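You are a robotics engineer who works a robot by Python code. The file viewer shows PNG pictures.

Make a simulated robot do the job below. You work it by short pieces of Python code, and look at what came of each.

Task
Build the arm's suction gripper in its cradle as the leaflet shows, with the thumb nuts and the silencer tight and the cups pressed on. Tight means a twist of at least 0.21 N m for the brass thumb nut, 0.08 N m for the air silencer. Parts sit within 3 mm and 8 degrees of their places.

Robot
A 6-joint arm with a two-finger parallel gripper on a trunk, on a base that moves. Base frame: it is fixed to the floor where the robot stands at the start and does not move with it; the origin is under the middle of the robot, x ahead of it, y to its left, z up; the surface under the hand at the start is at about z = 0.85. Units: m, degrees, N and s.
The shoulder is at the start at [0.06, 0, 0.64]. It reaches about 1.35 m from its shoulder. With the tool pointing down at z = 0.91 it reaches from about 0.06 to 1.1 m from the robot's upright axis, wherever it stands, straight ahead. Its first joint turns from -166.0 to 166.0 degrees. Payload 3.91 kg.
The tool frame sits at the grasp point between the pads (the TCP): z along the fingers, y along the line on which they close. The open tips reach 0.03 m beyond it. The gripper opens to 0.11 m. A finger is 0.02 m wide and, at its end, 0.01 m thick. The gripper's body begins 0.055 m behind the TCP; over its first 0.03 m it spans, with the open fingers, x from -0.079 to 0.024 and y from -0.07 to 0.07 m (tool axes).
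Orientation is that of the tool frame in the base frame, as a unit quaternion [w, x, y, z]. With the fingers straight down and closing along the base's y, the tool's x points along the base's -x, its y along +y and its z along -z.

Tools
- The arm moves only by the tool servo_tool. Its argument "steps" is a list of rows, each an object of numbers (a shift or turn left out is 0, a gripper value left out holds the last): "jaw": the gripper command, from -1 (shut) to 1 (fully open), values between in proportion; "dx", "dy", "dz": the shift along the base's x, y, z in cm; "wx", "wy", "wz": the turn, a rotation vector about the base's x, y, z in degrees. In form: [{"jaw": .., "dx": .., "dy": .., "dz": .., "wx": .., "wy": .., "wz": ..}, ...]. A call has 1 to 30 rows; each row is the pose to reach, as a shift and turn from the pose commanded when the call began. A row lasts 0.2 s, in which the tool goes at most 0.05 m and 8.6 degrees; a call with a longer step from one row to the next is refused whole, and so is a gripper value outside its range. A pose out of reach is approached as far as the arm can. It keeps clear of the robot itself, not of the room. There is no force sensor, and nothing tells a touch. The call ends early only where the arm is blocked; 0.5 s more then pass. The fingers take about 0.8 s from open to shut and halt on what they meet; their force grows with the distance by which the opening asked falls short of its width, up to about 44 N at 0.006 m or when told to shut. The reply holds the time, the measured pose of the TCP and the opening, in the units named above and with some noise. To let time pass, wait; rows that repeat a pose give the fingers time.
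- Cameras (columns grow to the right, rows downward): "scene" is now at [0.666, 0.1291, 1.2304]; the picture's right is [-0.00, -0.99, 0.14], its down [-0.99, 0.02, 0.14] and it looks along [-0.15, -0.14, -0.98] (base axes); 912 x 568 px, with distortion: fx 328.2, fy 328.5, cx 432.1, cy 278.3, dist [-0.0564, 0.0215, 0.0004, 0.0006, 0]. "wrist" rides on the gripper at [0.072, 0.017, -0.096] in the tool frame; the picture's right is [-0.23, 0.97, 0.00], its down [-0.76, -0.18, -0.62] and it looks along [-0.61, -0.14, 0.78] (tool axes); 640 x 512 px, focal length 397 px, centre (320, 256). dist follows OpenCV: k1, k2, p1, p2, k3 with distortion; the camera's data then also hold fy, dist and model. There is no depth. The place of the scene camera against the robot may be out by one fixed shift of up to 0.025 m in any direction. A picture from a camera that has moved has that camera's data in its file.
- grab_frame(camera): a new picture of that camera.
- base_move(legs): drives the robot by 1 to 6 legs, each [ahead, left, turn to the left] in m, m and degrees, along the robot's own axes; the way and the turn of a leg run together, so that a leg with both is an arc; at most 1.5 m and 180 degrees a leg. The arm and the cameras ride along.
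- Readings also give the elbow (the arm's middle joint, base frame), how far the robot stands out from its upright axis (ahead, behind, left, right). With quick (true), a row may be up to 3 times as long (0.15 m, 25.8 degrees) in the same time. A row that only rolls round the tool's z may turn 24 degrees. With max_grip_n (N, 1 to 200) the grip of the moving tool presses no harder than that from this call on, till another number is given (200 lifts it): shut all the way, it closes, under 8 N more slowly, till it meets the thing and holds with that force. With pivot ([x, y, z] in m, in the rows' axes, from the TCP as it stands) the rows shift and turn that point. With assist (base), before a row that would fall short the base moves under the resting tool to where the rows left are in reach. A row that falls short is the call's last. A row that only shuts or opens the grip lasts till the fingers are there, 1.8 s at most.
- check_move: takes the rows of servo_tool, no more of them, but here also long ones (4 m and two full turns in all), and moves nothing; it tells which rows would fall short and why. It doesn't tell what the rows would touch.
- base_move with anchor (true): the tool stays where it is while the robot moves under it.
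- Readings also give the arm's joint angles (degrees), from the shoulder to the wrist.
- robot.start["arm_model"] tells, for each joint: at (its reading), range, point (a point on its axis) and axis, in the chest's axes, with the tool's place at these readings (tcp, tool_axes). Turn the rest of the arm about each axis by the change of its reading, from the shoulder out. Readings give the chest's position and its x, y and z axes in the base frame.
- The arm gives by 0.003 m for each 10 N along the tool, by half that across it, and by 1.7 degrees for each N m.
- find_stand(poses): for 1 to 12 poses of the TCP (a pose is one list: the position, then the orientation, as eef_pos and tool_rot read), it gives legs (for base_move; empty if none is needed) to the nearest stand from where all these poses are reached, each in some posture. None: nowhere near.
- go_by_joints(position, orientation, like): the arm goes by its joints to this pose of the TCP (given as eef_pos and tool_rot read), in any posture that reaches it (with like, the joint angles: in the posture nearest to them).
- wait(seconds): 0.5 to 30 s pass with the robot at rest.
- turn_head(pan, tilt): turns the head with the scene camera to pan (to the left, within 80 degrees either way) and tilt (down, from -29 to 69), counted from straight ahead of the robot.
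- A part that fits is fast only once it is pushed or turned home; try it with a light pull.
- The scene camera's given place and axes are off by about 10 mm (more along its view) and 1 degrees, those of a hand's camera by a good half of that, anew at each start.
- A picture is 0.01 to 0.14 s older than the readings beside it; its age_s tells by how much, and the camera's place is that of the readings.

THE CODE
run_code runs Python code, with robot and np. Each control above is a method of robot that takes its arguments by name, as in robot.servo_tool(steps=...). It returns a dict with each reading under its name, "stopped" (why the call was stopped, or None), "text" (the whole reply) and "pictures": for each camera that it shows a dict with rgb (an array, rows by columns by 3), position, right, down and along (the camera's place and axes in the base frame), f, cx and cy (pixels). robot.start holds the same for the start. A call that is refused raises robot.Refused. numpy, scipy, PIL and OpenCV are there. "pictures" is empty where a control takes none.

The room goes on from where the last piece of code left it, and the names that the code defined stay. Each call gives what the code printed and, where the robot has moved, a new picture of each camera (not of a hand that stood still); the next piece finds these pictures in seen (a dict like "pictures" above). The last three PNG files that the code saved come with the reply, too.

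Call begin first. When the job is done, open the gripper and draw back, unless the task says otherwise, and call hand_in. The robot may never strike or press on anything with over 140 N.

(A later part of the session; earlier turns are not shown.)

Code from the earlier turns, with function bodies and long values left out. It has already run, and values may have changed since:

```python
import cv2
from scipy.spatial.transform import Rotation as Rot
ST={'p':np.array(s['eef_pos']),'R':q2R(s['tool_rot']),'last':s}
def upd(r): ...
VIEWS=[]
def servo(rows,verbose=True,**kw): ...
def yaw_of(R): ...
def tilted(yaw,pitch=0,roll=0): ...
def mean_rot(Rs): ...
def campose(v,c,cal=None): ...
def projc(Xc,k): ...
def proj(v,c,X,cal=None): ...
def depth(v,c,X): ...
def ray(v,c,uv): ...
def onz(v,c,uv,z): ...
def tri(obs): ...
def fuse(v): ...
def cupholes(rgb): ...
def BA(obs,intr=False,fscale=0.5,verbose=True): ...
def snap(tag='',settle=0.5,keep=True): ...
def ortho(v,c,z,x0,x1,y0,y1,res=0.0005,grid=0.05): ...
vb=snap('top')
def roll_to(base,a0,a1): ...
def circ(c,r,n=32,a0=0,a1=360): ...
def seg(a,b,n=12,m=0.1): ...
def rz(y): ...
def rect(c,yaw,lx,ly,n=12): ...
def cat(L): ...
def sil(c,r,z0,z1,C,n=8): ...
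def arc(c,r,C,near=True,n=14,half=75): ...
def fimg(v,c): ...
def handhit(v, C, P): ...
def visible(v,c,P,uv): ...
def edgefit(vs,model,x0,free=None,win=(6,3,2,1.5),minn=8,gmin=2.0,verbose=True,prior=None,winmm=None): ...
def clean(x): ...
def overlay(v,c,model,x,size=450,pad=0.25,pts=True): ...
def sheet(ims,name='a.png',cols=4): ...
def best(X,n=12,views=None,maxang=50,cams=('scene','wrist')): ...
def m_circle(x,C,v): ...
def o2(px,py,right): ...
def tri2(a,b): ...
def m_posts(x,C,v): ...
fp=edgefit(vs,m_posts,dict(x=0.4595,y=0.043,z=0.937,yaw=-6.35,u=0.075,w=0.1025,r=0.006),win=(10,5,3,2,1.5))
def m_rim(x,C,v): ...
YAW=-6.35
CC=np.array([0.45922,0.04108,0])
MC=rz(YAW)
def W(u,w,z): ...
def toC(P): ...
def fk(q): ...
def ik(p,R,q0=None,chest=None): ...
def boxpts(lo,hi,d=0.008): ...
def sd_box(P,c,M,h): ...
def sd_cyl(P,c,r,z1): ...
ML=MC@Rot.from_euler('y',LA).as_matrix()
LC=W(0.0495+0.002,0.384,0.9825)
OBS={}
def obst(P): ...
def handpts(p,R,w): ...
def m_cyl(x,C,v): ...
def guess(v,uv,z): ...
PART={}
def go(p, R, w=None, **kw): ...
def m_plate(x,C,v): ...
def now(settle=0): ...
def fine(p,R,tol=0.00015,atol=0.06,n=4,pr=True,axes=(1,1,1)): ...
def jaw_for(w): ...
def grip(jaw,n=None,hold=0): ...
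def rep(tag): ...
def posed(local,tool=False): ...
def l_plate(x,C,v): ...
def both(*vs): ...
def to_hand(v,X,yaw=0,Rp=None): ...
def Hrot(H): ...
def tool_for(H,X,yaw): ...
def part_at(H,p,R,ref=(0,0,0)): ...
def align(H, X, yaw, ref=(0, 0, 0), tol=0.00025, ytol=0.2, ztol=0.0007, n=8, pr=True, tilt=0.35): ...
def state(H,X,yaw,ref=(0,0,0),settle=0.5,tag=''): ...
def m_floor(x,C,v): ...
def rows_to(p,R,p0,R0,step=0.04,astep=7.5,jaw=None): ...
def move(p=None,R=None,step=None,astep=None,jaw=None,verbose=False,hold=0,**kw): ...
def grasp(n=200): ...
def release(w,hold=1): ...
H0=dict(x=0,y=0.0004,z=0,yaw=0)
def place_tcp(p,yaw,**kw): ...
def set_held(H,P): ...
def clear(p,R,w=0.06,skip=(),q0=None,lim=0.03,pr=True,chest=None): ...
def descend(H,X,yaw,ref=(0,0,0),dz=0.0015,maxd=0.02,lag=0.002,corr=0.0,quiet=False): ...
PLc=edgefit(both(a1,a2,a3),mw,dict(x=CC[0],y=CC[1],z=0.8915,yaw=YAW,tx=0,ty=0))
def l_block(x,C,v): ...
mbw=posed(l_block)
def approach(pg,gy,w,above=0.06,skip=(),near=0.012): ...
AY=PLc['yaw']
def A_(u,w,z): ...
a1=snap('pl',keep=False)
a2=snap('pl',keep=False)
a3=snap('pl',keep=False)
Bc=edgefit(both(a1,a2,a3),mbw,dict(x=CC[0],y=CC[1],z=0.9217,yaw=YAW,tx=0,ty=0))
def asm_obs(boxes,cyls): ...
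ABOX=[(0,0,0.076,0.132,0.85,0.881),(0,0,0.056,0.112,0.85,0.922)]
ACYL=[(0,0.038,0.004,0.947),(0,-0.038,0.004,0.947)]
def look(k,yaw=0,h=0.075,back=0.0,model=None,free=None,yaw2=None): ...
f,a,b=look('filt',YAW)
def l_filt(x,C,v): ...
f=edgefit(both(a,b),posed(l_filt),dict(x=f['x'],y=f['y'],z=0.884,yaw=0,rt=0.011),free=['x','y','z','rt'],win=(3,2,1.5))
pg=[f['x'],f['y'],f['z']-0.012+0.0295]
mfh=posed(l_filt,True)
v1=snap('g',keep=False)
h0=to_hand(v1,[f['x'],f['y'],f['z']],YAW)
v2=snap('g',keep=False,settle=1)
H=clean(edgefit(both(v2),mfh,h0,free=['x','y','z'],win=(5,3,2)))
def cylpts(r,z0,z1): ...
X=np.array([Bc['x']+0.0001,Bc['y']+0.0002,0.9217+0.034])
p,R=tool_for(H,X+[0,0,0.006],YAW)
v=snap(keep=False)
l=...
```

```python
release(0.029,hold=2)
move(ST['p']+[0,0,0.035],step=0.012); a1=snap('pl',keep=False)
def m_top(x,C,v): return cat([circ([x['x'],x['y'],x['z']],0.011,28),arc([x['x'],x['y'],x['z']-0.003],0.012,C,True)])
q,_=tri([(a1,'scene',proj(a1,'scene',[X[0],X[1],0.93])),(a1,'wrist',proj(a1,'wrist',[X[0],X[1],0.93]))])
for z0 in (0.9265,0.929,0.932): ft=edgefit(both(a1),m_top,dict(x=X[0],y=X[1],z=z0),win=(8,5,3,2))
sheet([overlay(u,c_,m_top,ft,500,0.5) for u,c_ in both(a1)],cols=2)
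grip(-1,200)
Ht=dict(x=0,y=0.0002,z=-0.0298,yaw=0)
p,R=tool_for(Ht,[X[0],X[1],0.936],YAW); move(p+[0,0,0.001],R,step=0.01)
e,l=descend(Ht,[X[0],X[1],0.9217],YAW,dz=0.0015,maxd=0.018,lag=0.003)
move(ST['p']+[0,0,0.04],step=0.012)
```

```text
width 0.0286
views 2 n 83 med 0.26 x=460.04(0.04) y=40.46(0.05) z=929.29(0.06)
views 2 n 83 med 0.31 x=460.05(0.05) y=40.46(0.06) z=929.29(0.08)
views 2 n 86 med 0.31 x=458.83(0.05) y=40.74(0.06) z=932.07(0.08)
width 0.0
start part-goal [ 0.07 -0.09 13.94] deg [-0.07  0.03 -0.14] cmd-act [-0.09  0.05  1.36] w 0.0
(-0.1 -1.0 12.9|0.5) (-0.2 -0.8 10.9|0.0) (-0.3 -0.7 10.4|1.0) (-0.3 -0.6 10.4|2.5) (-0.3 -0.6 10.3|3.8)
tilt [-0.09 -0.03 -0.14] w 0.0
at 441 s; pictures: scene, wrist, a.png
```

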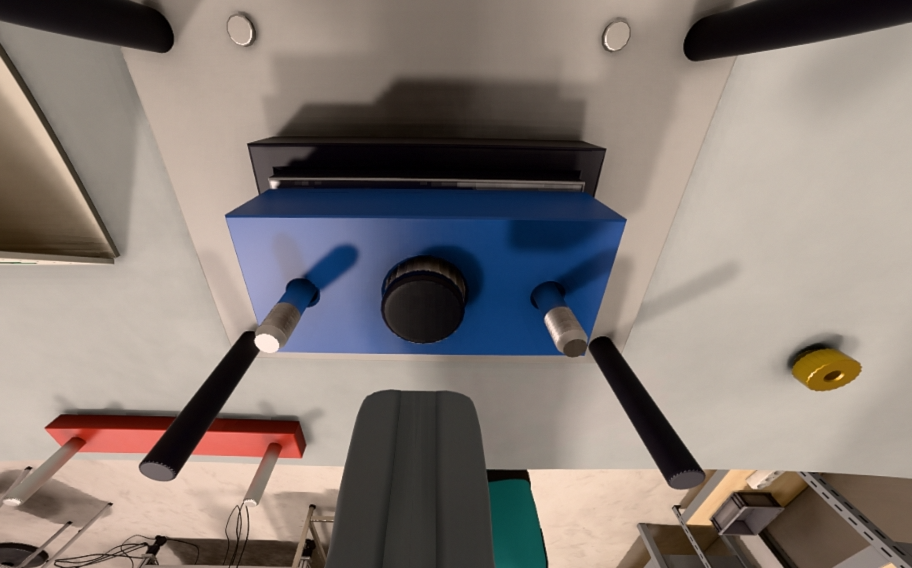

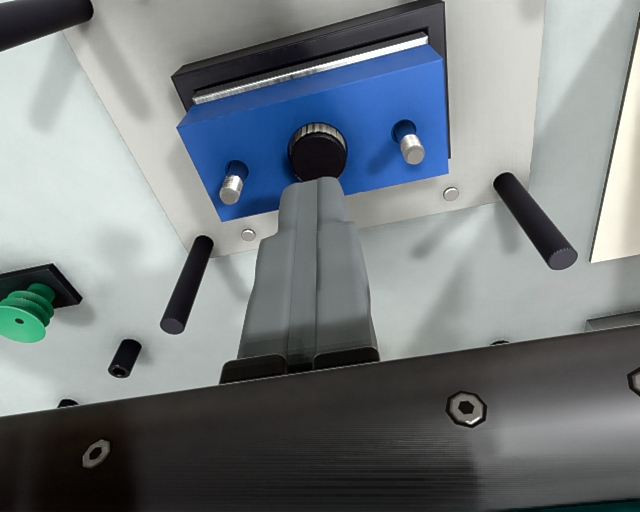

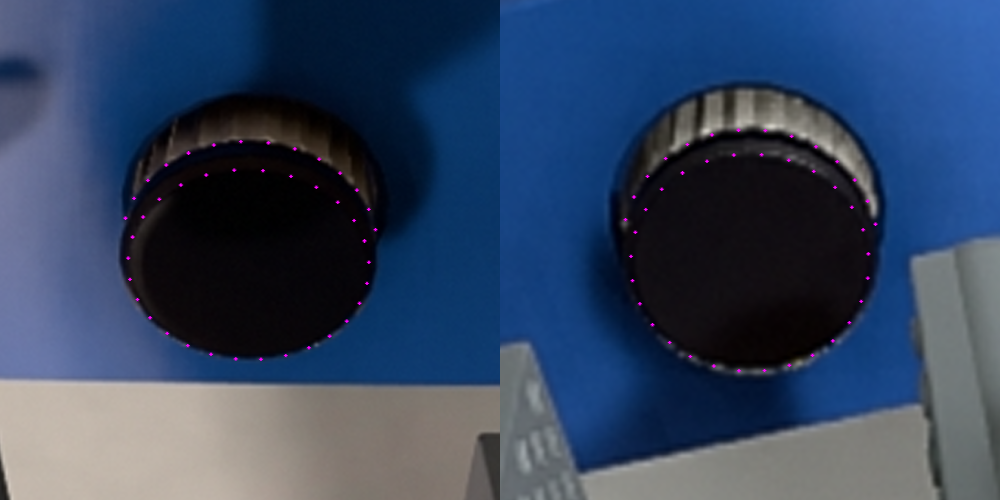

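```python
ACYL.append((0,0,0.012,0.932)); asm_obs(ABOX,ACYL)
OBS['bar2']=lambda P:np.minimum(sd_box(P,np.array([0.8125,0.211,0.855]),rz(-7.3),np.array([0.015,0.091,0.007])),np.minimum(sd_cyl(P,np.array([0.8028,0.1362]),0.005,0.90),sd_cyl(P,np.array([0.822,0.285]),0.005,0.90)))
OBS['bar1']=lambda P:np.minimum(sd_box(P,np.array([0.305,0.243,0.855]),rz(-4),np.array([0.015,0.091,0.007])),np.minimum(sd_cyl(P,np.array([0.30,0.168]),0.005,0.90),sd_cyl(P,np.array([0.31,0.318]),0.005,0.90)))
OBS['beam']=lambda P:np.minimum(sd_box(P,np.array([0.742,0.322,0.858]),rz(-4),np.array([0.02,0.128,0.01])),np.minimum(sd_cyl(P,np.array([0.735,0.218]),0.005,0.892),sd_cyl(P,np.array([0.749,0.426]),0.005,0.892)))
ch=np.array(ST['last']['chest position'])
for by in (0,-0.15,-0.3):
    for pit in (0,25,35):
        for off in (0,-0.07):
            R=tilted(86,pit); tip=np.array([0.742,0.322+off,0.853+0.01*np.sin(np.radians(pit))]); p=tip-R.apply([0,0,0.03])
            print(by,pit,off,end=' '); clear(p,R,0.06,chest=ch+[0,by,0],q0=[-20,20,0,80,0,80,-60],skip=('fing-table','fing-beam'),lim=0.04)
```

```text
0 0 0 clear {'fing-leaflet': 38, 'fing-slD': 24, 'fing-bar2': 23, 'body-leaflet': 24, 'body-beam': 30, 'arm-leaflet': -48} q [-25.  17.   0.  89.   0.  74. -61.] 
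0 0 -0.07 clear {'fing-bar2': 15, 'body-leaflet': 32, 'arm-leaflet': -45} q [-20.  14.   0.  93.   0.  73. -66.] 
0 25 0 clear {'fing-leaflet': 38, 'fing-slD': 31, 'fing-bar2': 22, 'body-leaflet': 26, 'body-bar2': 37, 'body-beam': 37, 'arm-leaflet': -46} q [-18.  13.   0.  96.  26.  63. -78.] 
0 25 -0.07 clear {'fing-bar2': 14, 'body-beam': 37, 'arm-leaflet': 10} q [-13.  11.   0.  98.  26.  65. -83.] 
0 35 0 clear {'fing-leaflet': 38, 'fing-slD': 31, 'fing-bar2': 21, 'body-leaflet': 26, 'body-bar2': 37, 'body-beam': 25, 'arm-leaflet': -16} q [-16.  13.   0.  99.  38.  61. -87.] 
0 35 -0.07 clear {'fing-bar2': 13, 'body-sil': 23, 'body-beam': 35} q [-10.  11.   0. 101.  38.  64. -92.] 
-0.15 0 0 clear {'fing-leaflet': 38, 'fing-slD': 24, 'fing-bar2': 23, 'body-leaflet': 24, 'body-beam': 30, 'arm-leaflet': -54} q [-35.  24.   0.  78.   0.  78. -51.] 
-0.15 0 -0.07 clear {'fing-bar2': 15, 'body-leaflet': 32, 'arm-leaflet': -37} q [-31.  21.   0.  84.   0.  76. -55.] 
-0.15 25 0 clear {'fing-leaflet': 38, 'fing-slD': 31, 'fing-bar2': 22, 'body-leaflet': 26, 'body-bar2': 37, 'body-beam': 37, 'arm-leaflet': -21} q [-29.  19.   0.  88.  24.  61. -67.] 
-0.15 25 -0.07 clear {'fing-bar2': 14, 'body-beam': 37, 'arm-leaflet': 32} q [-24.  16.   0.  92.  25.  62. -72.] 
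-0.15 35 0 clear {'fing-leaflet': 38, 'fing-slD': 31, 'fing-bar2': 21, 'body-leaflet': 26, 'body-bar2': 37, 'body-beam': 25, 'arm-leaflet': 7} q [-27.  18.   0.  92.  36.  57. -76.] 
-0.15 35 -0.07 clear {'fing-bar2': 13, 'body-sil': 23, 'body-beam': 35} q [-22.  15.   0.  96.  37.  58. -81.] 
-0.3 0 0 clear {'fing-leaflet': 38, 'fing-slD': 24, 'fing-bar2': 23, 'body-leaflet': 24, 'body-beam': 30, 'arm-table': 38, 'arm-leaflet': -59} q [-42.  35.   0.  62.   0.  84. -44.] 
-0.3 0 -0.07 clear {'fing-bar2': 15, 'body-leaflet': 32, 'arm-leaflet': -19} q [-39.  30.   0.  70.   0.  80. -47.] 
-0.3 25 0 clear {'fing-leaflet': 38, 'fing-slD': 31, 'fing-bar2': 22, 'body-leaflet': 26, 'body-bar2': 37, 'body-beam': 37, 'arm-leaflet': -1} q [-38.  27.   0.  76.  21.  62. -56.] 
-0.3 25 -0.07 clear {'fing-bar2': 14, 'body-beam': 37} q [-34.  23.   0.  82.  22.  61. -61.] 
-0.3 35 0 clear {'fing-leaflet': 38, 'fing-slD': 31, 'fing-bar2': 21, 'body-leaflet': 26, 'body-bar2': 37, 'body-beam': 25, 'arm-leaflet': 27} q [-36.  25.   0.  81.  33.  55. -65.] 
-0.3 35 -0.07 clear {'fing-bar2': 13, 'body-sil': 23, 'body-beam': 35} q [-32.  21.   0.  87.  35.  55. -70.]
at 441 s; pictures: none, as the robot has not moved
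```

```python
for by in (-0.22,-0.3):
    c_=ch+[by*0.111,by,0]; print('base',by)
    for pit in (35,40):
      for off in (0,-0.015):
        R=tilted(86,pit); tip=np.array([0.742,0.322+off,0.853+0.01*np.sin(np.radians(pit))]); p=tip-R.apply([0,0,0.03])
        print('beam',pit,off,end=' '); clear(p,R,0.06,chest=c_,q0=[-20,20,0,80,0,80,-60],skip=('fing-table','fing-beam'),lim=0.035)
    for pit in (0,20):
        R=tilted(82.7,pit); tip=np.array([0.8125,0.211,0.853+0.01*np.sin(np.radians(pit))]); p=tip-R.apply([0,0,0.03])
        print('bar2',pit,end=' '); clear(p,R,0.05,chest=c_,q0=[-20,20,0,80,0,80,-60],skip=('fing-table','fing-bar2','beam'),lim=0.035)
    for yw,pit in ((84,40),(100,40),(84,45)):
        R=tilted(yw,pit); tip=np.array([0.812,0.357,0.868]); p=tip-R.apply([0,0,0.026])
        print('slD',yw,pit,end=' '); clear(p,R,0.04,chest=c_,q0=[-20,20,0,80,0,80,-60],skip=('fing-table','slD','beam','bar2'),lim=0.035)
    for yw,pit in ((45,35),(30,40),(60,35)):
        R=tilted(yw,pit); tip=np.array([0.910,0.269,0.859]); p=tip-R.apply([0,0,0.028])
        print('nutD',yw,pit,end=' '); clear(p,R,0.04,chest=c_,q0=[-20,20,0,80,0,80,-60],skip=('fing-table','nutD','slD','beam','bar2'),lim=0.035)
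```

```text
base -0.22
beam 35 0 clear {'fing-slD': 31, 'fing-bar2': 21, 'body-leaflet': 26, 'body-beam': 25, 'arm-leaflet': 16} q [-30.  23.   0.  84.  35.  57. -71.] 
beam 35 -0.015 clear {'fing-bar2': 20, 'body-leaflet': 28, 'body-beam': 26, 'arm-leaflet': 27} q [-29.  22.   0.  85.  35.  57. -72.] 
beam 40 0 clear {'fing-slD': 32, 'fing-bar2': 21, 'body-table': 35, 'body-leaflet': 27, 'body-beam': 20, 'arm-leaflet': 30, 'arm-beam': 34} q [-29.  22.   0.  87.  41.  54. -76.] 
beam 40 -0.015 clear {'fing-bar2': 19, 'body-table': 35, 'body-leaflet': 28, 'body-sil': 25, 'body-beam': 19, 'arm-beam': 35} q [-28.  22.   0.  88.  42.  55. -77.] 
bar2 0 clear {'body-bar2': 14, 'arm-leaflet': 26} q [-29.  31.   0.  68.   0.  81. -54.] 
bar2 20 clear {'body-bar2': 32} q [-25.  26.   0.  77.  18.  67. -64.] 
slD 84 40 clear {'arm-leaflet': 25} q [-29.  30.   0.  74.  39.  57. -71.] 
slD 100 40 clear {} q [-28.  34.   0.  68.  41.  70. -83.] 
slD 84 45 clear {'body-table': 27} q [-29.  29.   0.  77.  46.  55. -76.] 
nutD 45 35 clear {'fing-wall': 8, 'body-wall': -11} q [-27.  30.   0.  74.  15.  44. -26.] 
nutD 30 40 clear {'fing-wall': 12, 'body-wall': -3, 'body-table': 33, 'arm-leaflet': 31} q [-29.  28.   0.  79.   1.  34.  -1.] 
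nutD 60 35 clear {'fing-wall': 3, 'body-wall': -9, 'arm-wall': 15} q [-25.  31.   0.  71.  25.  51. -47.] 
base -0.3
beam 35 0 clear {'fing-slD': 31, 'fing-bar2': 21, 'body-leaflet': 26, 'body-beam': 25, 'arm-leaflet': 26} q [-35.  28.   0.  77.  32.  57. -65.] 
beam 35 -0.015 clear {'fing-bar2': 20, 'body-leaflet': 28, 'body-beam': 26} q [-34.  27.   0.  78.  33.  57. -66.] 
beam 40 0 clear {'fing-slD': 32, 'fing-bar2': 21, 'body-table': 35, 'body-leaflet': 27, 'body-beam': 20, 'arm-beam': 34} q [-34.  27.   0.  79.  39.  54. -70.] 
beam 40 -0.015 clear {'fing-bar2': 19, 'body-table': 35, 'body-leaflet': 28, 'body-sil': 25, 'body-beam': 19, 'arm-beam': 35} q [-33.  26.   0.  80.  39.  54. -71.] 
bar2 0 clear {'body-bar2': 14, 'arm-table': 30} q [-33.  37.   0.  59.   0.  85. -50.] 
bar2 20 clear {'body-bar2': 32} q [-29.  31.   0.  69.  17.  69. -58.] 
slD 84 40 clear {} q [-34.  35.   0.  66.  36.  57. -64.] 
slD 100 40 clear {'arm-table': -1} q [-32.  39.   0.  58.  39.  70. -77.] 
slD 84 45 clear {'body-table': 27} q [-33.  34.   0.  68.  43.  54. -70.] 
nutD 45 35 clear {'fing-wall': 8, 'body-wall': -11} q [-31.  35.   0.  66.  11.  46. -19.] 
nutD 30 40 clear {'fing-wall': 12, 'body-wall': -3, 'body-table': 33} q [-33.  33.   0.  70.  -3.  37.   5.] 
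nutD 60 35 clear {'fing-wall': 3, 'body-wall': -9, 'arm-wall': 15, 'arm-table': 12} q [-29.  36.   0.  63.  22.  52. -40.]
at 441 s; pictures: none, as the robot has not moved
```

```python
print('front edge',toC(onz(b,'scene',np.array([(430,434),(100,429),(700,438)],float),0.85)))
ims=[]
for v in (VIEWS[0],VIEWS[7],VIEWS[8],VIEWS[11]):
    c='scene' if v is not VIEWS[11] else 'wrist'
    im=v[c]['rgb'].copy(); r=v['r']; J=fk(r['joint angles'])[2]@np.array(r['chest axes'])+r['chest position']; C,_=campose(v,c)
    for a_ in np.linspace(0,1,21):
        P=J[1]+(J[3]-J[1])*a_; n=np.cross(J[3]-J[1],P-C); n/=np.linalg.norm(n)
        if depth(v,c,P)<0.05: continue
        for rad,col in ((0.04,(255,0,255)),(0.06,(255,0,0))):
            for sg in (1,-1):
                q=proj(v,c,P+sg*rad*n)
                if abs(q).max()<2000: cv2.circle(im,(int(q[0]),int(q[1])),2,col,-1)
    ims.append(cv2.resize(im,(730,454)))
sheet(ims,cols=2)
```

```text
front edge [[-0.2163 -0.4665  0.85  ]
 [-0.2187 -0.2984  0.85  ]
 [-0.2195 -0.6046  0.85  ]]
at 441 s; pictures: a.png
```

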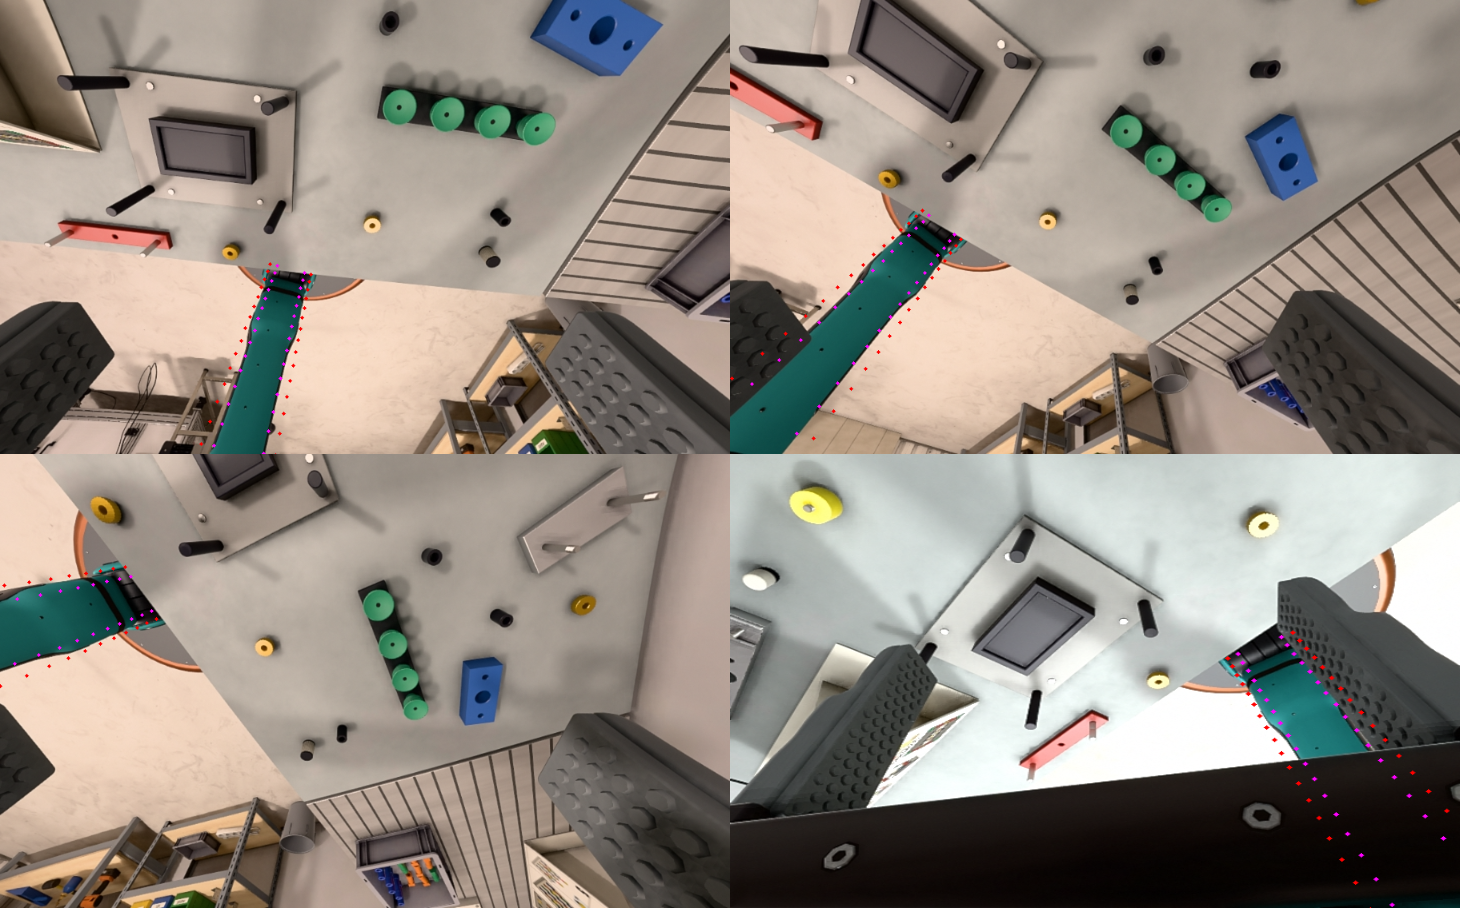

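```python
def obst(P):
    o={'wall':0.460-toC(P)[:,0],'table':sd_box(P,W(0.13,0,0.80),MC,np.array([0.351,1.5,0.05])),
       'leaflet':np.minimum(sd_box(P,LC,ML,np.array([0.004,0.214,0.154])),np.minimum(sd_box(P,W(0.07,0.384,0.85),MC,np.array([0.096,0.214,0.005])),sd_box(P,W(0.11,0.384,0.93),MC,np.array([0.055,0.13,0.10])))),
       'posts':np.min([sd_cyl(P,W(a*0.075,b*0.104,0),0.007,0.9375) for a in (1,-1) for b in (1,-1)],0)}
    for k,f in OBS.items(): o[k]=np.maximum(f(P),0.85-P[:,2]-0.01)
    return o
def clear(p,R,w=0.06,skip=(),q0=None,lim=0.03,pr=True,chest=None):
    p=np.asarray(p,float); F,B=handpts(p,R,w); q,J,err=ik(p,R,q0,chest); out={}
    ln=lambda a,b:a+(b-a)*np.linspace(0,1,40)[:,None]
    A=np.vstack([ln(J[1],J[3]),ln(J[3],J[4]),ln(J[4],J[5]),ln(J[5],J[6])])
    L=[('fing',F,0),('body',B,0),('arm',A,0.06)]
    if ST['held'] is not None and ST['hold']: L.append(('part',R.apply(ST['held'])+p,0))
    for nm,P,rad in L:
        for k,d in obst(P).items():
            if k not in skip and nm+'-'+k not in skip and d.min()-rad<lim: out[nm+'-'+k]=round(float(d.min()-rad)*1000)
    if pr: print('clear',out,'q',q.round(0),'' if err<1e-3 else 'IKERR %.3f'%err)
    return out
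def corner_tcp(X,R): return np.array(X)-R.apply([0.01,0,0.03])
for bx,by in ((-0.04,-0.24),(-0.06,-0.3)):
    c_=ch+[bx,by,0]; print('base',bx,by); kw=dict(chest=c_,q0=[-20,20,0,80,0,80,-60],lim=0.035)
    R=tilted(86,38); print('beam',end=' '); clear(corner_tcp([0.742,0.318,0.8515],R),R,0.056,skip=('fing-table','fing-beam'),**kw)
    for pit in (0,20):
        R=tilted(82.7,pit); print('bar2',pit,end=' '); clear(corner_tcp([0.8125,0.205,0.8515],R),R,0.05,skip=('fing-table','fing-bar2','beam'),**kw)
    R=tilted(84,42); print('slD',end=' '); clear(corner_tcp([0.812,0.357,0.858],R),R,0.04,skip=('fing-table','slD','beam','bar2'),**kw)
    for yw,pit in ((15,50),(25,50)):
        R=tilted(yw,pit); print('nutD',yw,pit,end=' '); clear(corner_tcp([0.909,0.269,0.853],R),R,0.04,skip=('fing-table','nutD','slD','beam','bar2'),**kw)
```

```text
base -0.04 -0.24
beam clear {'fing-slD': 30, 'fing-bar2': 23, 'body-leaflet': 27, 'body-bar2': 33, 'body-beam': 18, 'arm-table': 23, 'arm-leaflet': 24} q [-31.  25.   0.  82.  38.  56. -72.] 
bar2 0 clear {'body-bar2': 13, 'arm-table': -16, 'arm-leaflet': 26} q [-30.  34.   0.  63.   0.  83. -53.] 
bar2 20 clear {'body-bar2': 33, 'arm-table': 1} q [-26.  29.   0.  73.  18.  68. -62.] 
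slD clear {'body-table': 35, 'arm-table': -9, 'arm-leaflet': 30} q [-30.  32.   0.  71.  40.  57. -71.] 
nutD 15 50 clear {'fing-wall': 15, 'body-wall': 15, 'body-table': 10, 'arm-table': 10, 'arm-leaflet': 4} q [-33.  29.   0.  80. -31.  27.  40.] 
nutD 25 50 clear {'fing-wall': 12, 'body-wall': 10, 'body-table': 10, 'arm-table': 10, 'arm-leaflet': 28} q [-31.  28.   0.  81. -12.  22.  15.] 
base -0.06 -0.3
beam clear {'fing-slD': 30, 'fing-bar2': 23, 'body-leaflet': 27, 'body-bar2': 33, 'body-beam': 18, 'arm-table': 18, 'arm-leaflet': 31} q [-33.  30.   0.  74.  36.  56. -68.] 
bar2 0 clear {'body-bar2': 13, 'arm-table': -30} q [-32.  40.   0.  53.   0.  87. -50.] 
bar2 20 clear {'body-bar2': 33, 'arm-table': -7} q [-28.  34.   0.  65.  17.  71. -58.] 
slD clear {'body-table': 35, 'arm-table': -18} q [-33.  38.   0.  62.  38.  58. -66.] 
nutD 15 50 clear {'fing-wall': 15, 'body-wall': 15, 'body-table': 10, 'arm-table': 4, 'arm-leaflet': 13} q [-35.  34.   0.  71. -31.  31.  41.] 
nutD 25 50 clear {'fing-wall': 12, 'body-wall': 10, 'body-table': 10, 'arm-table': 4} q [-33.  33.   0.  72. -15.  26.  19.]
at 441 s; pictures: none, as the robot has not moved
```

```python
def armclear(p,R,c_):
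    q,J,err=ik(p,R,[-20,20,0,80,0,70,-60],c_); ln=lambda a,b:a+(b-a)*np.linspace(0,1,60)[:,None]
    A=np.vstack([ln(J[1],J[3]),ln(J[3],J[4]),ln(J[4],J[5]),ln(J[5],J[6])]); o=obst(A)
    return '%3d/%3d'%(o['table'].min()*1000-60,o['leaflet'].min()*1000-60) if err<1e-3 else '  --   '
T=[('beam',[0.742,0.318,0.8515],tilted(86,38)),('bar2',[0.8125,0.205,0.8515],tilted(82.7,30)),('slD',[0.812,0.357,0.858],tilted(84,45)),('slD70',[0.812,0.357,0.858],tilted(72,48)),('nutD',[0.909,0.269,0.853],tilted(25,50))]
for bx in (0.0,-0.06,-0.12,-0.18):
    for by in (-0.1,-0.17,-0.24):
        print(bx,by,' '.join(n+' '+armclear(corner_tcp(X,R),R,ch+[bx,by,0]) for n,X,R in T))
```

```text
0.0 -0.1 beam  29/  6 bar2  12/ 84 slD   3/ 10 slD70  15/  4 nutD  17/  5
0.0 -0.17 beam  15/ 16 bar2   0/ 98 slD -10/ 25 slD70   1/ 17 nutD   3/ 17
0.0 -0.24 beam   0/ 25 bar2 -12/109 slD -25/ 39 slD70 -12/ 29 nutD -10/ 29
-0.06 -0.1 beam  62/  3 bar2  40/ 82 slD  31/  8 slD70  46/  1 nutD  49/  2
-0.06 -0.17 beam  48/ 13 bar2  28/ 95 slD  16/ 22 slD70  32/ 14 nutD  34/ 15
-0.06 -0.24 beam  32/ 23 bar2  14/106 slD   0/ 37 slD70  16/ 26 nutD  19/ 27
-0.12 -0.1 beam  77/  2 bar2  60/ 80 slD  49/  6 slD70  65/  0 nutD  56/  0
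-0.12 -0.17 beam  72/ 12 bar2  47/ 93 slD  33/ 21 slD70  53/ 12 nutD  56/ 13
-0.12 -0.24 beam  55/ 21 bar2  31/104 slD  13/ 35 slD70  35/ 25 nutD  39/ 25
-0.18 -0.1 beam  77/  1 bar2  66/ 80 slD  54/  6 slD70  65/  0 nutD  56/  0
-0.18 -0.17 beam  77/ 11 bar2  51/ 92 slD  33/ 21 slD70  62/ 11 nutD  56/ 12
-0.18 -0.24 beam  66/ 20 bar2  32/104 slD   6/ 36 slD70  39/ 24 nutD  46/ 24
at 441 s; pictures: none, as the robot has not moved
```

```python
go([0.55,0.05,1.08],tilted(YAW),jaw=0)
a,Ra=now(0.5); off=ST['p']-a; offR=ST['R']*Ra.inv()
r=upd(robot.base_move(legs=[[-0.13,-0.25,0]])); print(r['text'])
a,Ra=now(1.0); ST['p']=a+off; ST['R']=offR*Ra; print(a,yaw_of(Ra))
go(W(0,-0.06,1.03),tilted(-50)); a1=snap('pl',keep=False)
go(W(0,0.0,1.03),tilted(YAW)); a2=snap('pl',keep=False)
go(W(0,0.0,1.03),tilted(50)); a3=snap('pl',keep=False)
f=edgefit(both(a1,a2,a3),m_posts,clean(fp),free=['x','y','z','yaw'],win=(12,8,4,2,1.5))
for u in (a1,a2,a3):
    for c in ('scene','wrist'): f=edgefit([(u,c)],m_posts,clean(f),free=['x','y'],win=(3,2,1.5))
```

```text
time_s: 444.8
eef_pos: [0.42, -0.2003, 1.0774]
tool_rot: [-0.001, 0.058, 0.998, -0.001]
width: 0.0548
joint angles: [-5.9, -9.9, 0.0, 99.2, 0.0, 90.7, 12.4]
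elbow: [-0.1272, -0.256, 1.2287]
robot x, y, heading: [-0.129, -0.2547, -0.1]
stands out: [0.663, 0.305, 0.305, 0.305]
chest position: [-0.069, -0.2497, 0.6401]
chest axes: [[1.0, -0.0014, -0.0024], [0.0014, 1.0, -0.0004], [0.0024, 0.0004, 1.0]]
head pan, tilt: [0.0, 29.0]
[ 0.4193 -0.2004  1.0783] -6.562372127836763
views 6 n 442 med 0.18 x=459.17(0.01) y=41.14(0.02) z=937.31(0.03) yaw=-6.34(0.01)
views 1 n 92 med 0.23 x=459.20(0.06) y=41.19(0.04)
views 1 n 66 med 0.17 x=459.18(0.04) y=41.14(0.06)
views 1 n 64 med 0.16 x=459.14(0.03) y=41.13(0.05)
views 1 n 51 med 0.14 x=459.24(0.04) y=41.14(0.05)
views 1 n 79 med 0.16 x=459.21(0.03) y=41.09(0.04)
views 1 n 98 med 0.16 x=459.16(0.03) y=41.15(0.03)
at 454 s; pictures: scene, wrist
```

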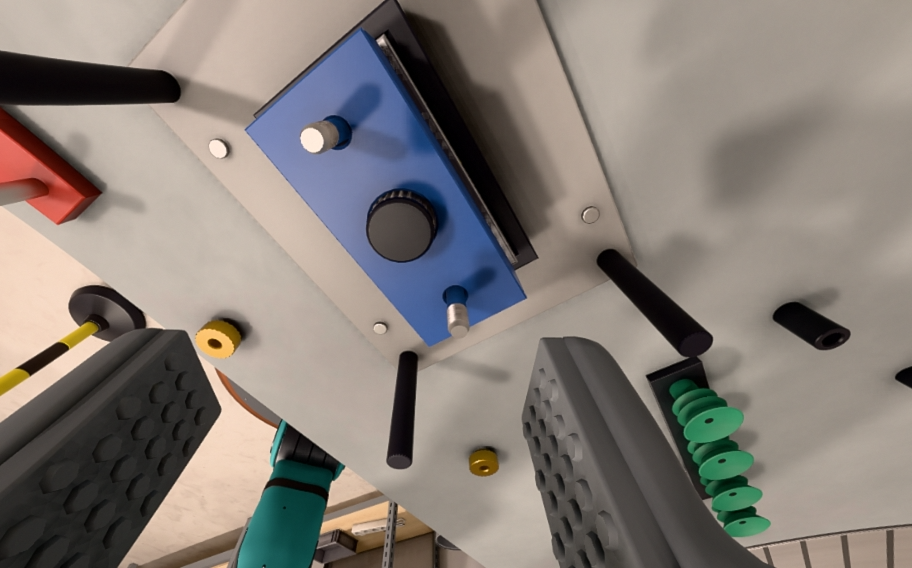

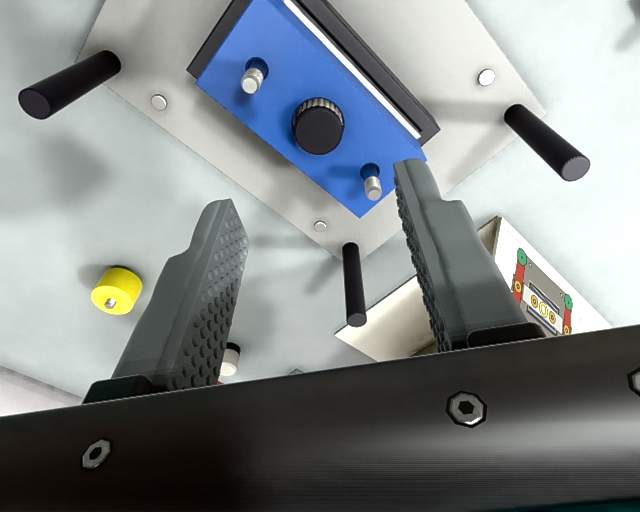

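```python
Rb=tilted(86,38)
go([0.6,-0.05,1.04],tilted(70,15),jaw=jaw_for(0.07))
go([0.75,0.08,1.02],Rb,mn=12); b1=snap('beam',keep=False)
go([0.755,0.2,0.99],Rb,mn=12); b2=snap('beam',keep=False)
go([0.755,0.27,0.96],Rb,mn=12); b3=snap('beam',keep=False)
```

```text
at 462 s; pictures: scene, wrist
```

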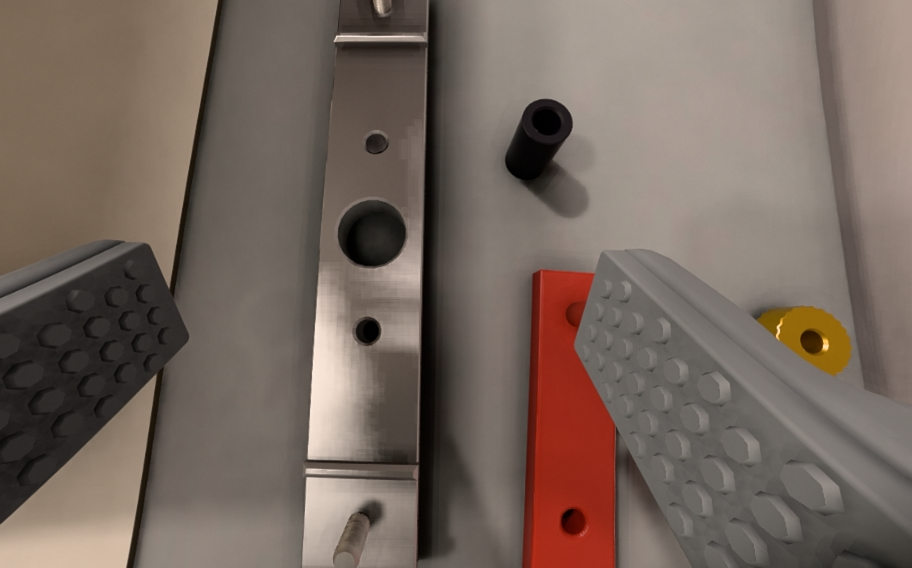

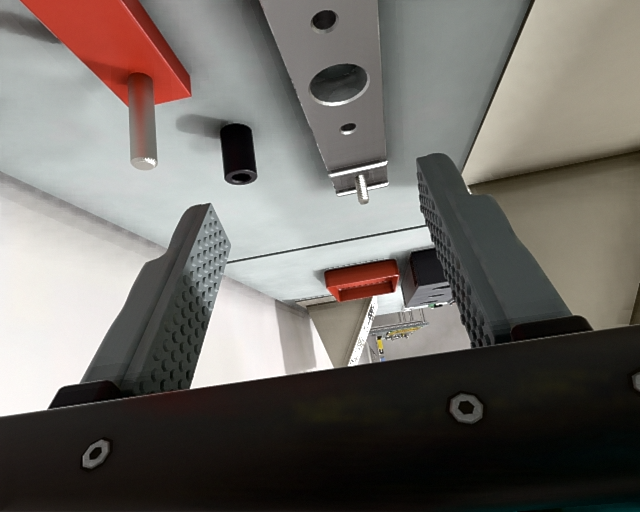

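```python
c,e=tri([(b3,'scene',(372,233)),(b3,'wrist',(339,84))]); h1,_=tri([(b3,'scene',(376,142)),(b3,'wrist',(348,128))]); h2,_=tri([(b3,'scene',(367,330)),(b3,'wrist',(324,20))]); st,_=tri([(b3,'wrist',(363,202)),(vb,'scene',proj(vb,'scene',o2(292,328,False)))])
print(c,e,h1,h2,np.linalg.norm(h1-h2),st,np.linalg.norm((st-c)[:2]))
BM=dict(a=0.038,R=0.0135,r=0.0052,d=0.038,L=0.124)
def l_beam(x,C,v):
    g=lambda k:x.get(k,BM.get(k)); a=g('a')/2
    return cat([seg([a,-0.085,-0.0005],[a,0.085,-0.0005],24,0),seg([-a,-0.085,-0.0005],[-a,0.085,-0.0005],24,0),circ([0,0,0],g('R'),24),circ([0,g('d'),0],g('r'),14),circ([0,-g('d'),0],g('r'),14)])
mmw=posed(l_beam); mmh=posed(l_beam,True)
d=h1-h2; yw=np.degrees(np.arctan2(d[1],d[0]))-90
BE=edgefit(both(b1,b2,b3),mmw,dict(x=c[0],y=c[1],z=c[2],yaw=yw,a=0.038,R=0.0135,r=0.0052,d=0.038),win=(6,4,3,2,1.5))
for k in ('a','R','r','d'): BM[k]=BE[k]
sheet([overlay(u,c_,mmw,BE,500,0.25) for u,c_ in both(b2,b3)],cols=4)
```

```text
[0.7436 0.3204 0.8653] [0.0004 0.0004] [0.7465 0.3585 0.8657] [0.7409 0.2832 0.8648] 0.07555386456610101 [0.7517 0.4247 0.8854] 0.10462529856207935
views 6 n 522 med 0.21 x=743.65(0.02) y=320.82(0.05) z=864.76(0.06) yaw=-4.17(0.02) a=40.49(0.04) R=13.28(0.03) r=4.22(0.03) d=37.99(0.04)
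at 462 s; pictures: a.png
```

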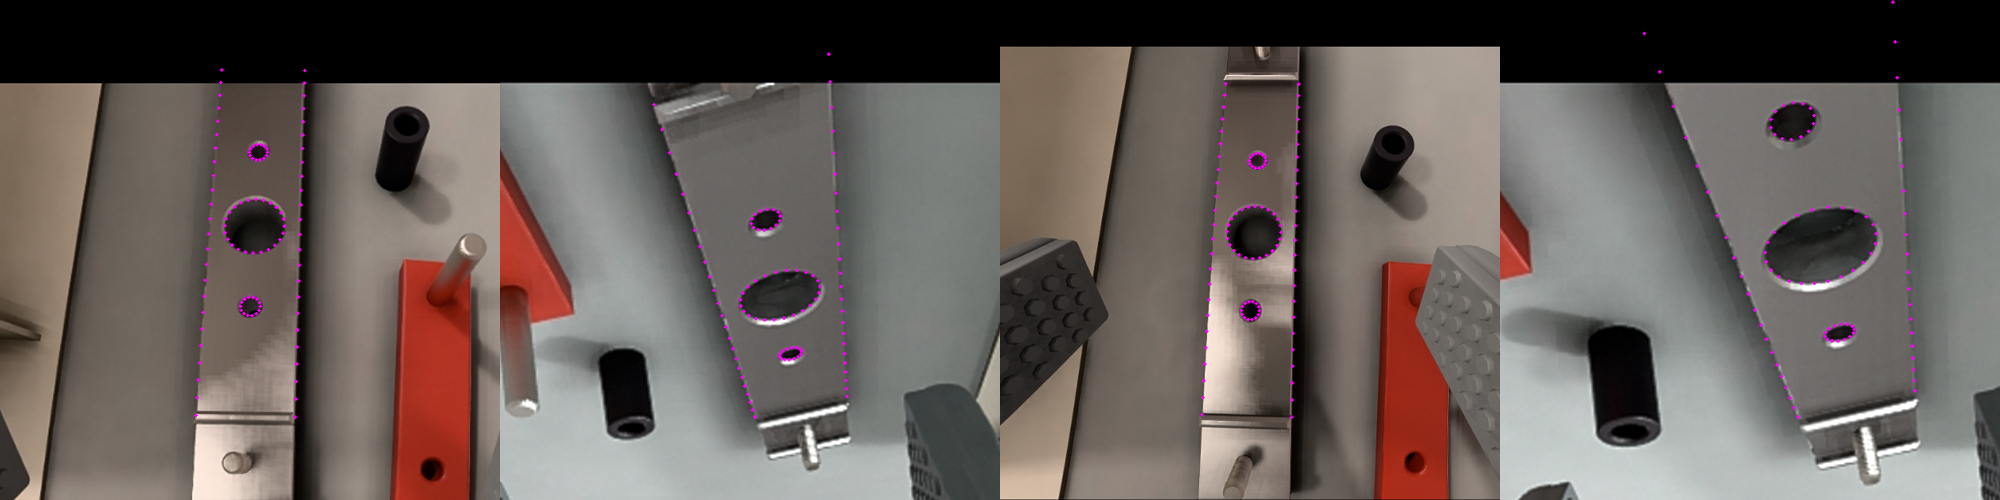

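```python
def goto_pt(X,R,pt,tol=0.0005,n=4,pr=True,atol=0.35):
    # bring the tool-frame point pt to X with tool orientation R
    for i in range(n+1):
        a,Ra=now(0.5); Q=a+Ra.apply(pt); e=np.array(X)-Q; er=(R*Ra.inv()).as_rotvec(degrees=True)
        if (np.abs(e).max()<tol and np.abs(er).max()<atol) or i==n: break
        g=1 if i==0 else 0.7; dR=Rot.from_rotvec(er*g*(np.abs(er).max()>atol*0.8),degrees=True)
        move(ST['p']+e*g-(dR.apply(Q-a)-(Q-a)),dR*ST['R'])
    if pr: print('goto',i,'err mm',(e*1000).round(2),'deg',er.round(2),'cmd-act',((ST['p']-a)*1000).round(2))
CORN=np.array([0.01,0.0002,0.03])
Rb=tilted(BE['yaw']+90,38); Xg=np.array([BE['x'],BE['y'],0.8518])+rz(BE['yaw'])@[0,-0.002,0]
grip(jaw_for(0.058))
go(corner_tcp(Xg+[0,0,0.03],Rb),Rb,step=0.015,skip=('fing-beam','fing-table'),mn=12); goto_pt(Xg+[0,0,0.03],Rb,CORN)
go(ST['p']-[0,0,0.022],ST['R'],step=0.008,skip=('fing-beam','fing-table'),mn=12); goto_pt(Xg+[0,0,0.008],Rb,CORN,n=2)
move(ST['p']-[0,0,0.008],step=0.004); goto_pt(Xg,Rb,CORN,n=1)
```

```text
width 0.0578
min clear {'arm-leaflet': 16}
goto 4 err mm [-0.02 -0.07 -0.55] deg [0.14 0.1  0.07] cmd-act [ 0.33 -0.07  2.46]
min clear {'arm-leaflet': 20}
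goto 2 err mm [0.58 0.14 0.45] deg [0.15 0.1  0.07] cmd-act [ 0.48 -0.4   2.69]
goto 0 err mm [-0.03  0.23  0.05] deg [0.14 0.1  0.07] cmd-act [-0.13 -0.3   2.3 ]
at 474 s; pictures: scene, wrist
```

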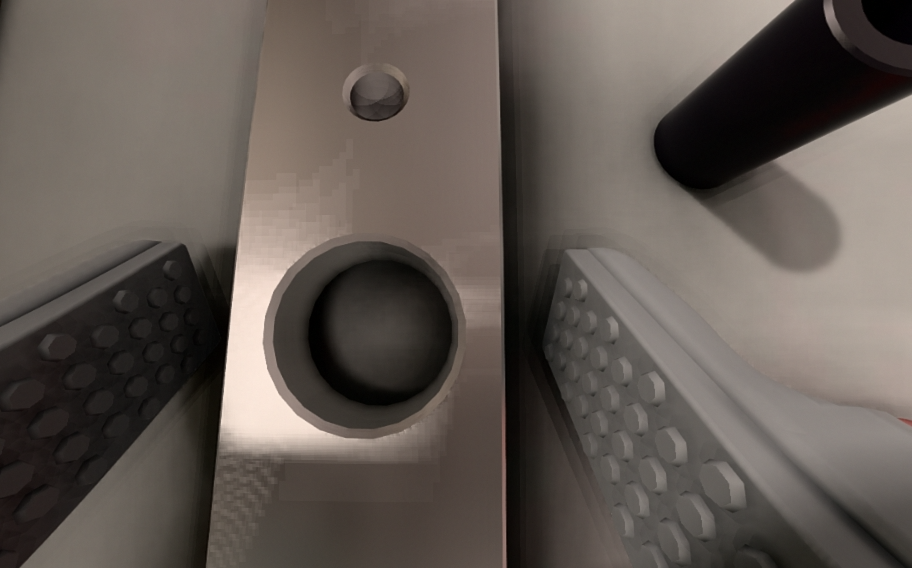

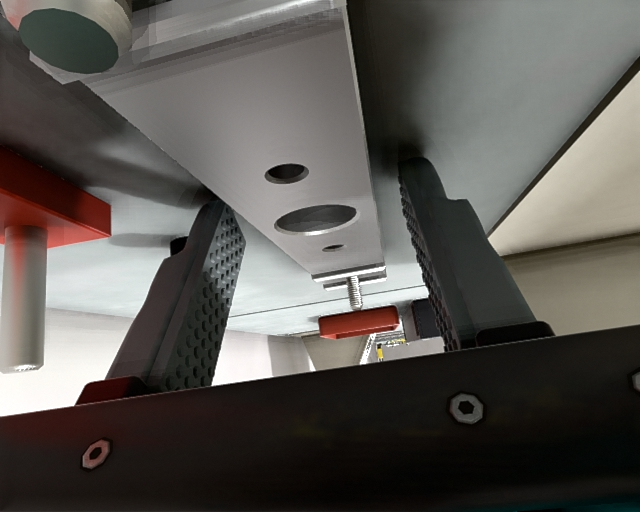

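```python
grip(jaw_for(0.046)); grasp(200); OBS.pop('beam')
v1=snap('g',keep=False); h0=to_hand(v1,[BE['x'],BE['y'],BE['z']],BE['yaw']); print({k:round(float(q),4) for k,q in h0.items()})
def l_beam(x,C,v):
    g=lambda k:x.get(k,BM.get(k)); a=0.0202; L=[seg([a,-0.085,0.0005],[a,0.085,0.0005],24,0),seg([-a,-0.085,0.0005],[-a,0.085,0.0005],24,0)]
    for y_,r_,n in ((0,0.0143,24),(0.038,0.0053,14),(-0.038,0.0053,14)): L.append(circ([0,y_,0.001],r_,n))
    return cat(L)
mmw=posed(l_beam); mmh=posed(l_beam,True)
H=edgefit(both(v1),mmh,h0,win=(4,3,2,1.5))
move(ST['p']+[0,0,0.012],step=0.004); v2=snap('g',keep=False,settle=1); H=clean(edgefit(both(v2),mmh,clean(H),win=(6,3,2,1.5)))
v3=snap('g',keep=False,settle=3); H=clean(edgefit(both(v3),mmh,clean(H),win=(6,3,2,1.5))); print((ST['p']-v3['p'])*1000)
sheet([overlay(u,c_,mmh,H,600,0.05) for u,c_ in both(v3)],cols=2)
```

```text
width 0.0458
width 0.0397
holding 0.0397
{'x': -0.0002, 'y': -0.0001, 'z': -0.0211, 'tx': -37.9169, 'ty': 0.0016, 'yaw': -89.9676}
views 2 n 163 med 0.45 x=-0.26(0.05) y=0.10(0.05) z=-20.96(0.08) tx=-38.07(0.10) ty=0.54(0.29) yaw=-90.35(0.25)
views 2 n 159 med 0.37 x=-0.24(0.04) y=0.02(0.04) z=-20.84(0.05) tx=-37.97(0.09) ty=0.04(0.25) yaw=-90.02(0.21)
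views 2 n 161 med 0.32 x=-0.23(0.03) y=0.03(0.03) z=-20.83(0.04) tx=-37.99(0.07) ty=-0.03(0.19) yaw=-89.95(0.16)
[-0.468   0.0132  2.2779]
at 482 s; pictures: scene, wrist, a.png
```

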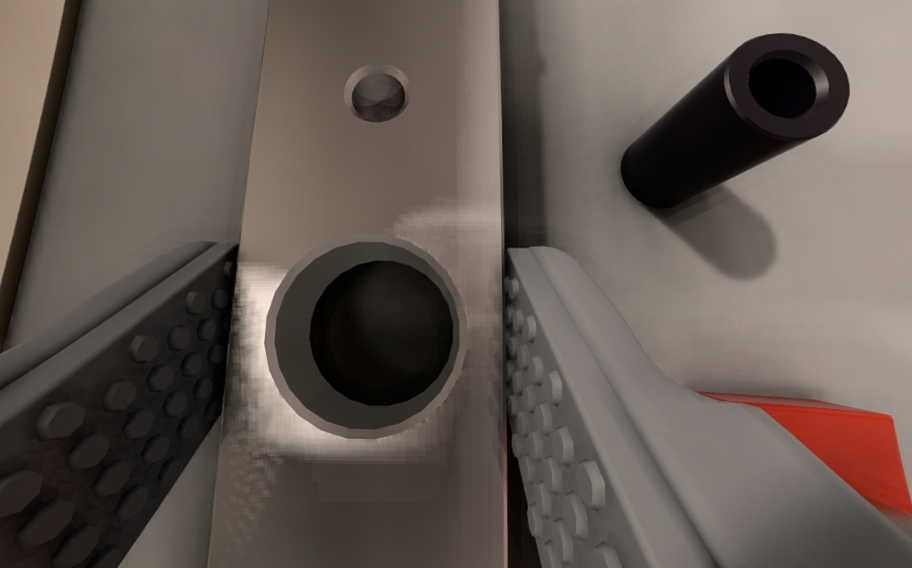

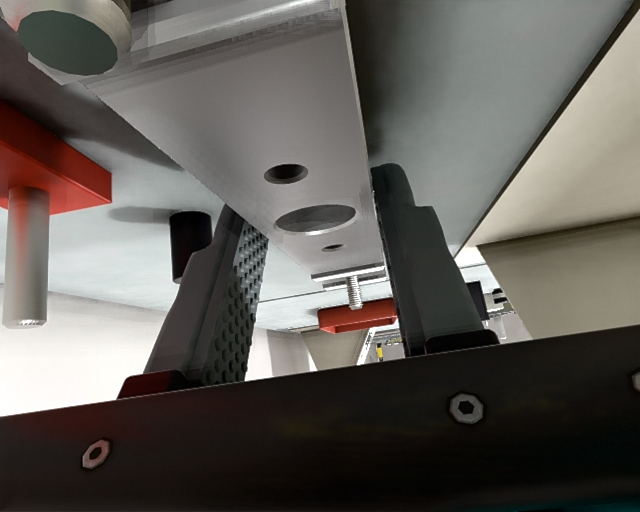

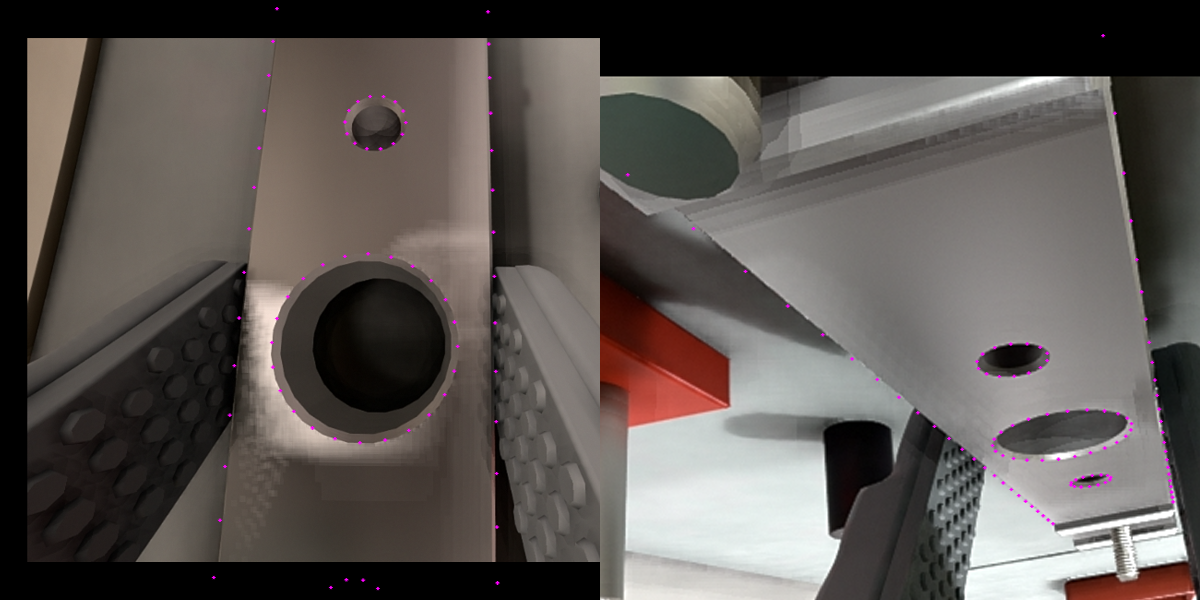

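```python
def l_studs(x,C,v):
    L=[]
    for sg in (1,-1):
        q=np.array([0,sg*0.038,0]); L+=[sil(q,0.00375,-0.023,-0.016,C,5),sil(q,0.0039,-0.014,-0.002,C,5),circ(q,0.00296,16)]
    return cat(L)
S=edgefit(both(a1,a2,a3),posed(l_studs),dict(x=PLc['x'],y=PLc['y'],z=0.9467,yaw=AY),win=(4,3,2,1.5))
AX=np.array([S['x'],S['y'],0]); AY=S['yaw']; print(toC(AX)*1000)
set_held(H,boxpts([-0.02,-0.126,-0.015],[0.02,0.126,0.004]))
go(ST['p']+[0,-0.015,0.035],ST['R'],mn=8,step=0.012)
go(ST['p']+[0,-0.10,0.015],ST['R'],mn=10)
go(ST['p']+[-0.01,-0.17,0.045],ST['R'],mn=10)
p,R=tool_for(H,A_(0.17,-0.005,0.98),AY); go(p,R,mn=10)
p,R=tool_for(H,A_(0,0,0.975),AY); go(p,R,mn=5)
p,R=tool_for(H,A_(0,0,0.968),AY); go(p,R,step=0.004,mn=2)
align(H,A_(0,0,0.9642),AY,ref=(0,0,-0.015),ytol=0.2)
v=snap(keep=False); H2=edgefit(both(v),mmh,H,win=(4,3,2,1.5))
```

```text
views 6 n 362 med 0.23 x=459.05(0.02) y=40.86(0.02) z=946.31(0.05) yaw=-6.25(0.03)
[-0.1403 -0.2366  0.    ]
min clear {'part-asm': 13}
min clear {'part-asm': 6}
align 4 err mm [ 0.11 -0.2  -0.14] deg [-0.01 -0.11  0.19] cmd-act [-0.32 -0.38  1.69]
views 2 n 162 med 0.24 x=-0.27(0.02) y=-0.04(0.02) z=-20.87(0.03) tx=-38.06(0.04) ty=0.96(0.12) yaw=-90.77(0.10)
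at 500 s; pictures: scene, wrist
```

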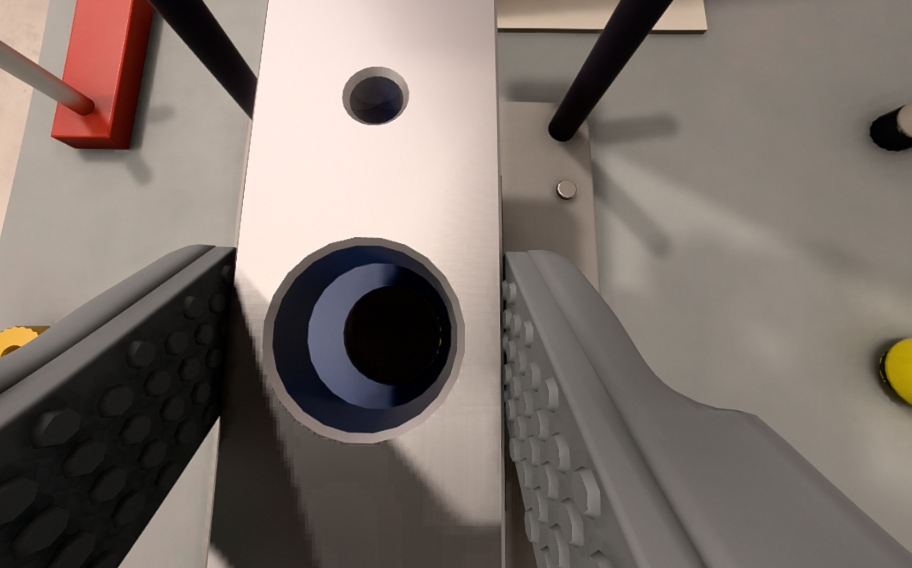

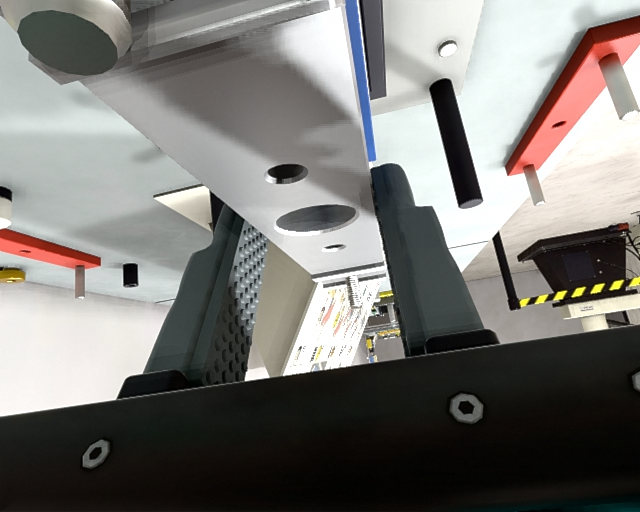

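```python
e,l=descend(H,A_(0,0,0.9367),AY,ref=(0,0,-0.015),dz=0.0015,maxd=0.0075,lag=0.002)
if l<0.002: e,l=descend(H,A_(0,0,0.9367),AY,ref=(0,0,-0.015),dz=0.002,maxd=0.026,lag=0.0025,corr=0.4)
v=snap(keep=False); H2=edgefit(both(v),mmh,H,win=(4,3,2,1.5),free=['x','y','z','tx'])
```

```text
start part-goal [-0.11  0.2  27.64] deg [ 0.01  0.11 -0.19] cmd-act [-0.33 -0.38  1.69] w 0.0397
(-0.2 0.2 26.2|0.1) (-0.4 0.2 24.5|-0.1) (-0.5 0.2 22.8|-0.3) (-0.5 0.2 21.4|-0.2) (-0.5 0.2 20.0|-0.1)
tilt [ 0.01  0.08 -0.17] w 0.0397
start part-goal [-0.47  0.19 20.04] deg [ 0.01  0.08 -0.17] cmd-act [ 0.05 -0.37  1.79] w 0.0397
(-0.5 0.1 18.3|0.3) (0.4 -0.0 15.9|-0.1) (0.2 -0.1 14.1|0.1) (0.1 -0.1 12.3|0.3) (-0.1 -0.2 10.5|0.5) (-0.2 -0.2 8.1|0.1) (0.5 -0.3 6.1|0.1) (-0.5 -0.2 4.4|0.4) (-0.4 0.6 2.1|0.1) (0.2 -0.5 0.3|0.3) (0.1 -0.1 0.2|2.2) (0.1 -0.2 0.2|4.2)
tilt [ 0.01 -0.04 -0.18] w 0.0397
views 2 n 157 med 0.37 x=-0.24(0.04) y=0.01(0.03) z=-20.81(0.04) tx=-38.15(0.11)
at 519 s; pictures: scene, wrist
```

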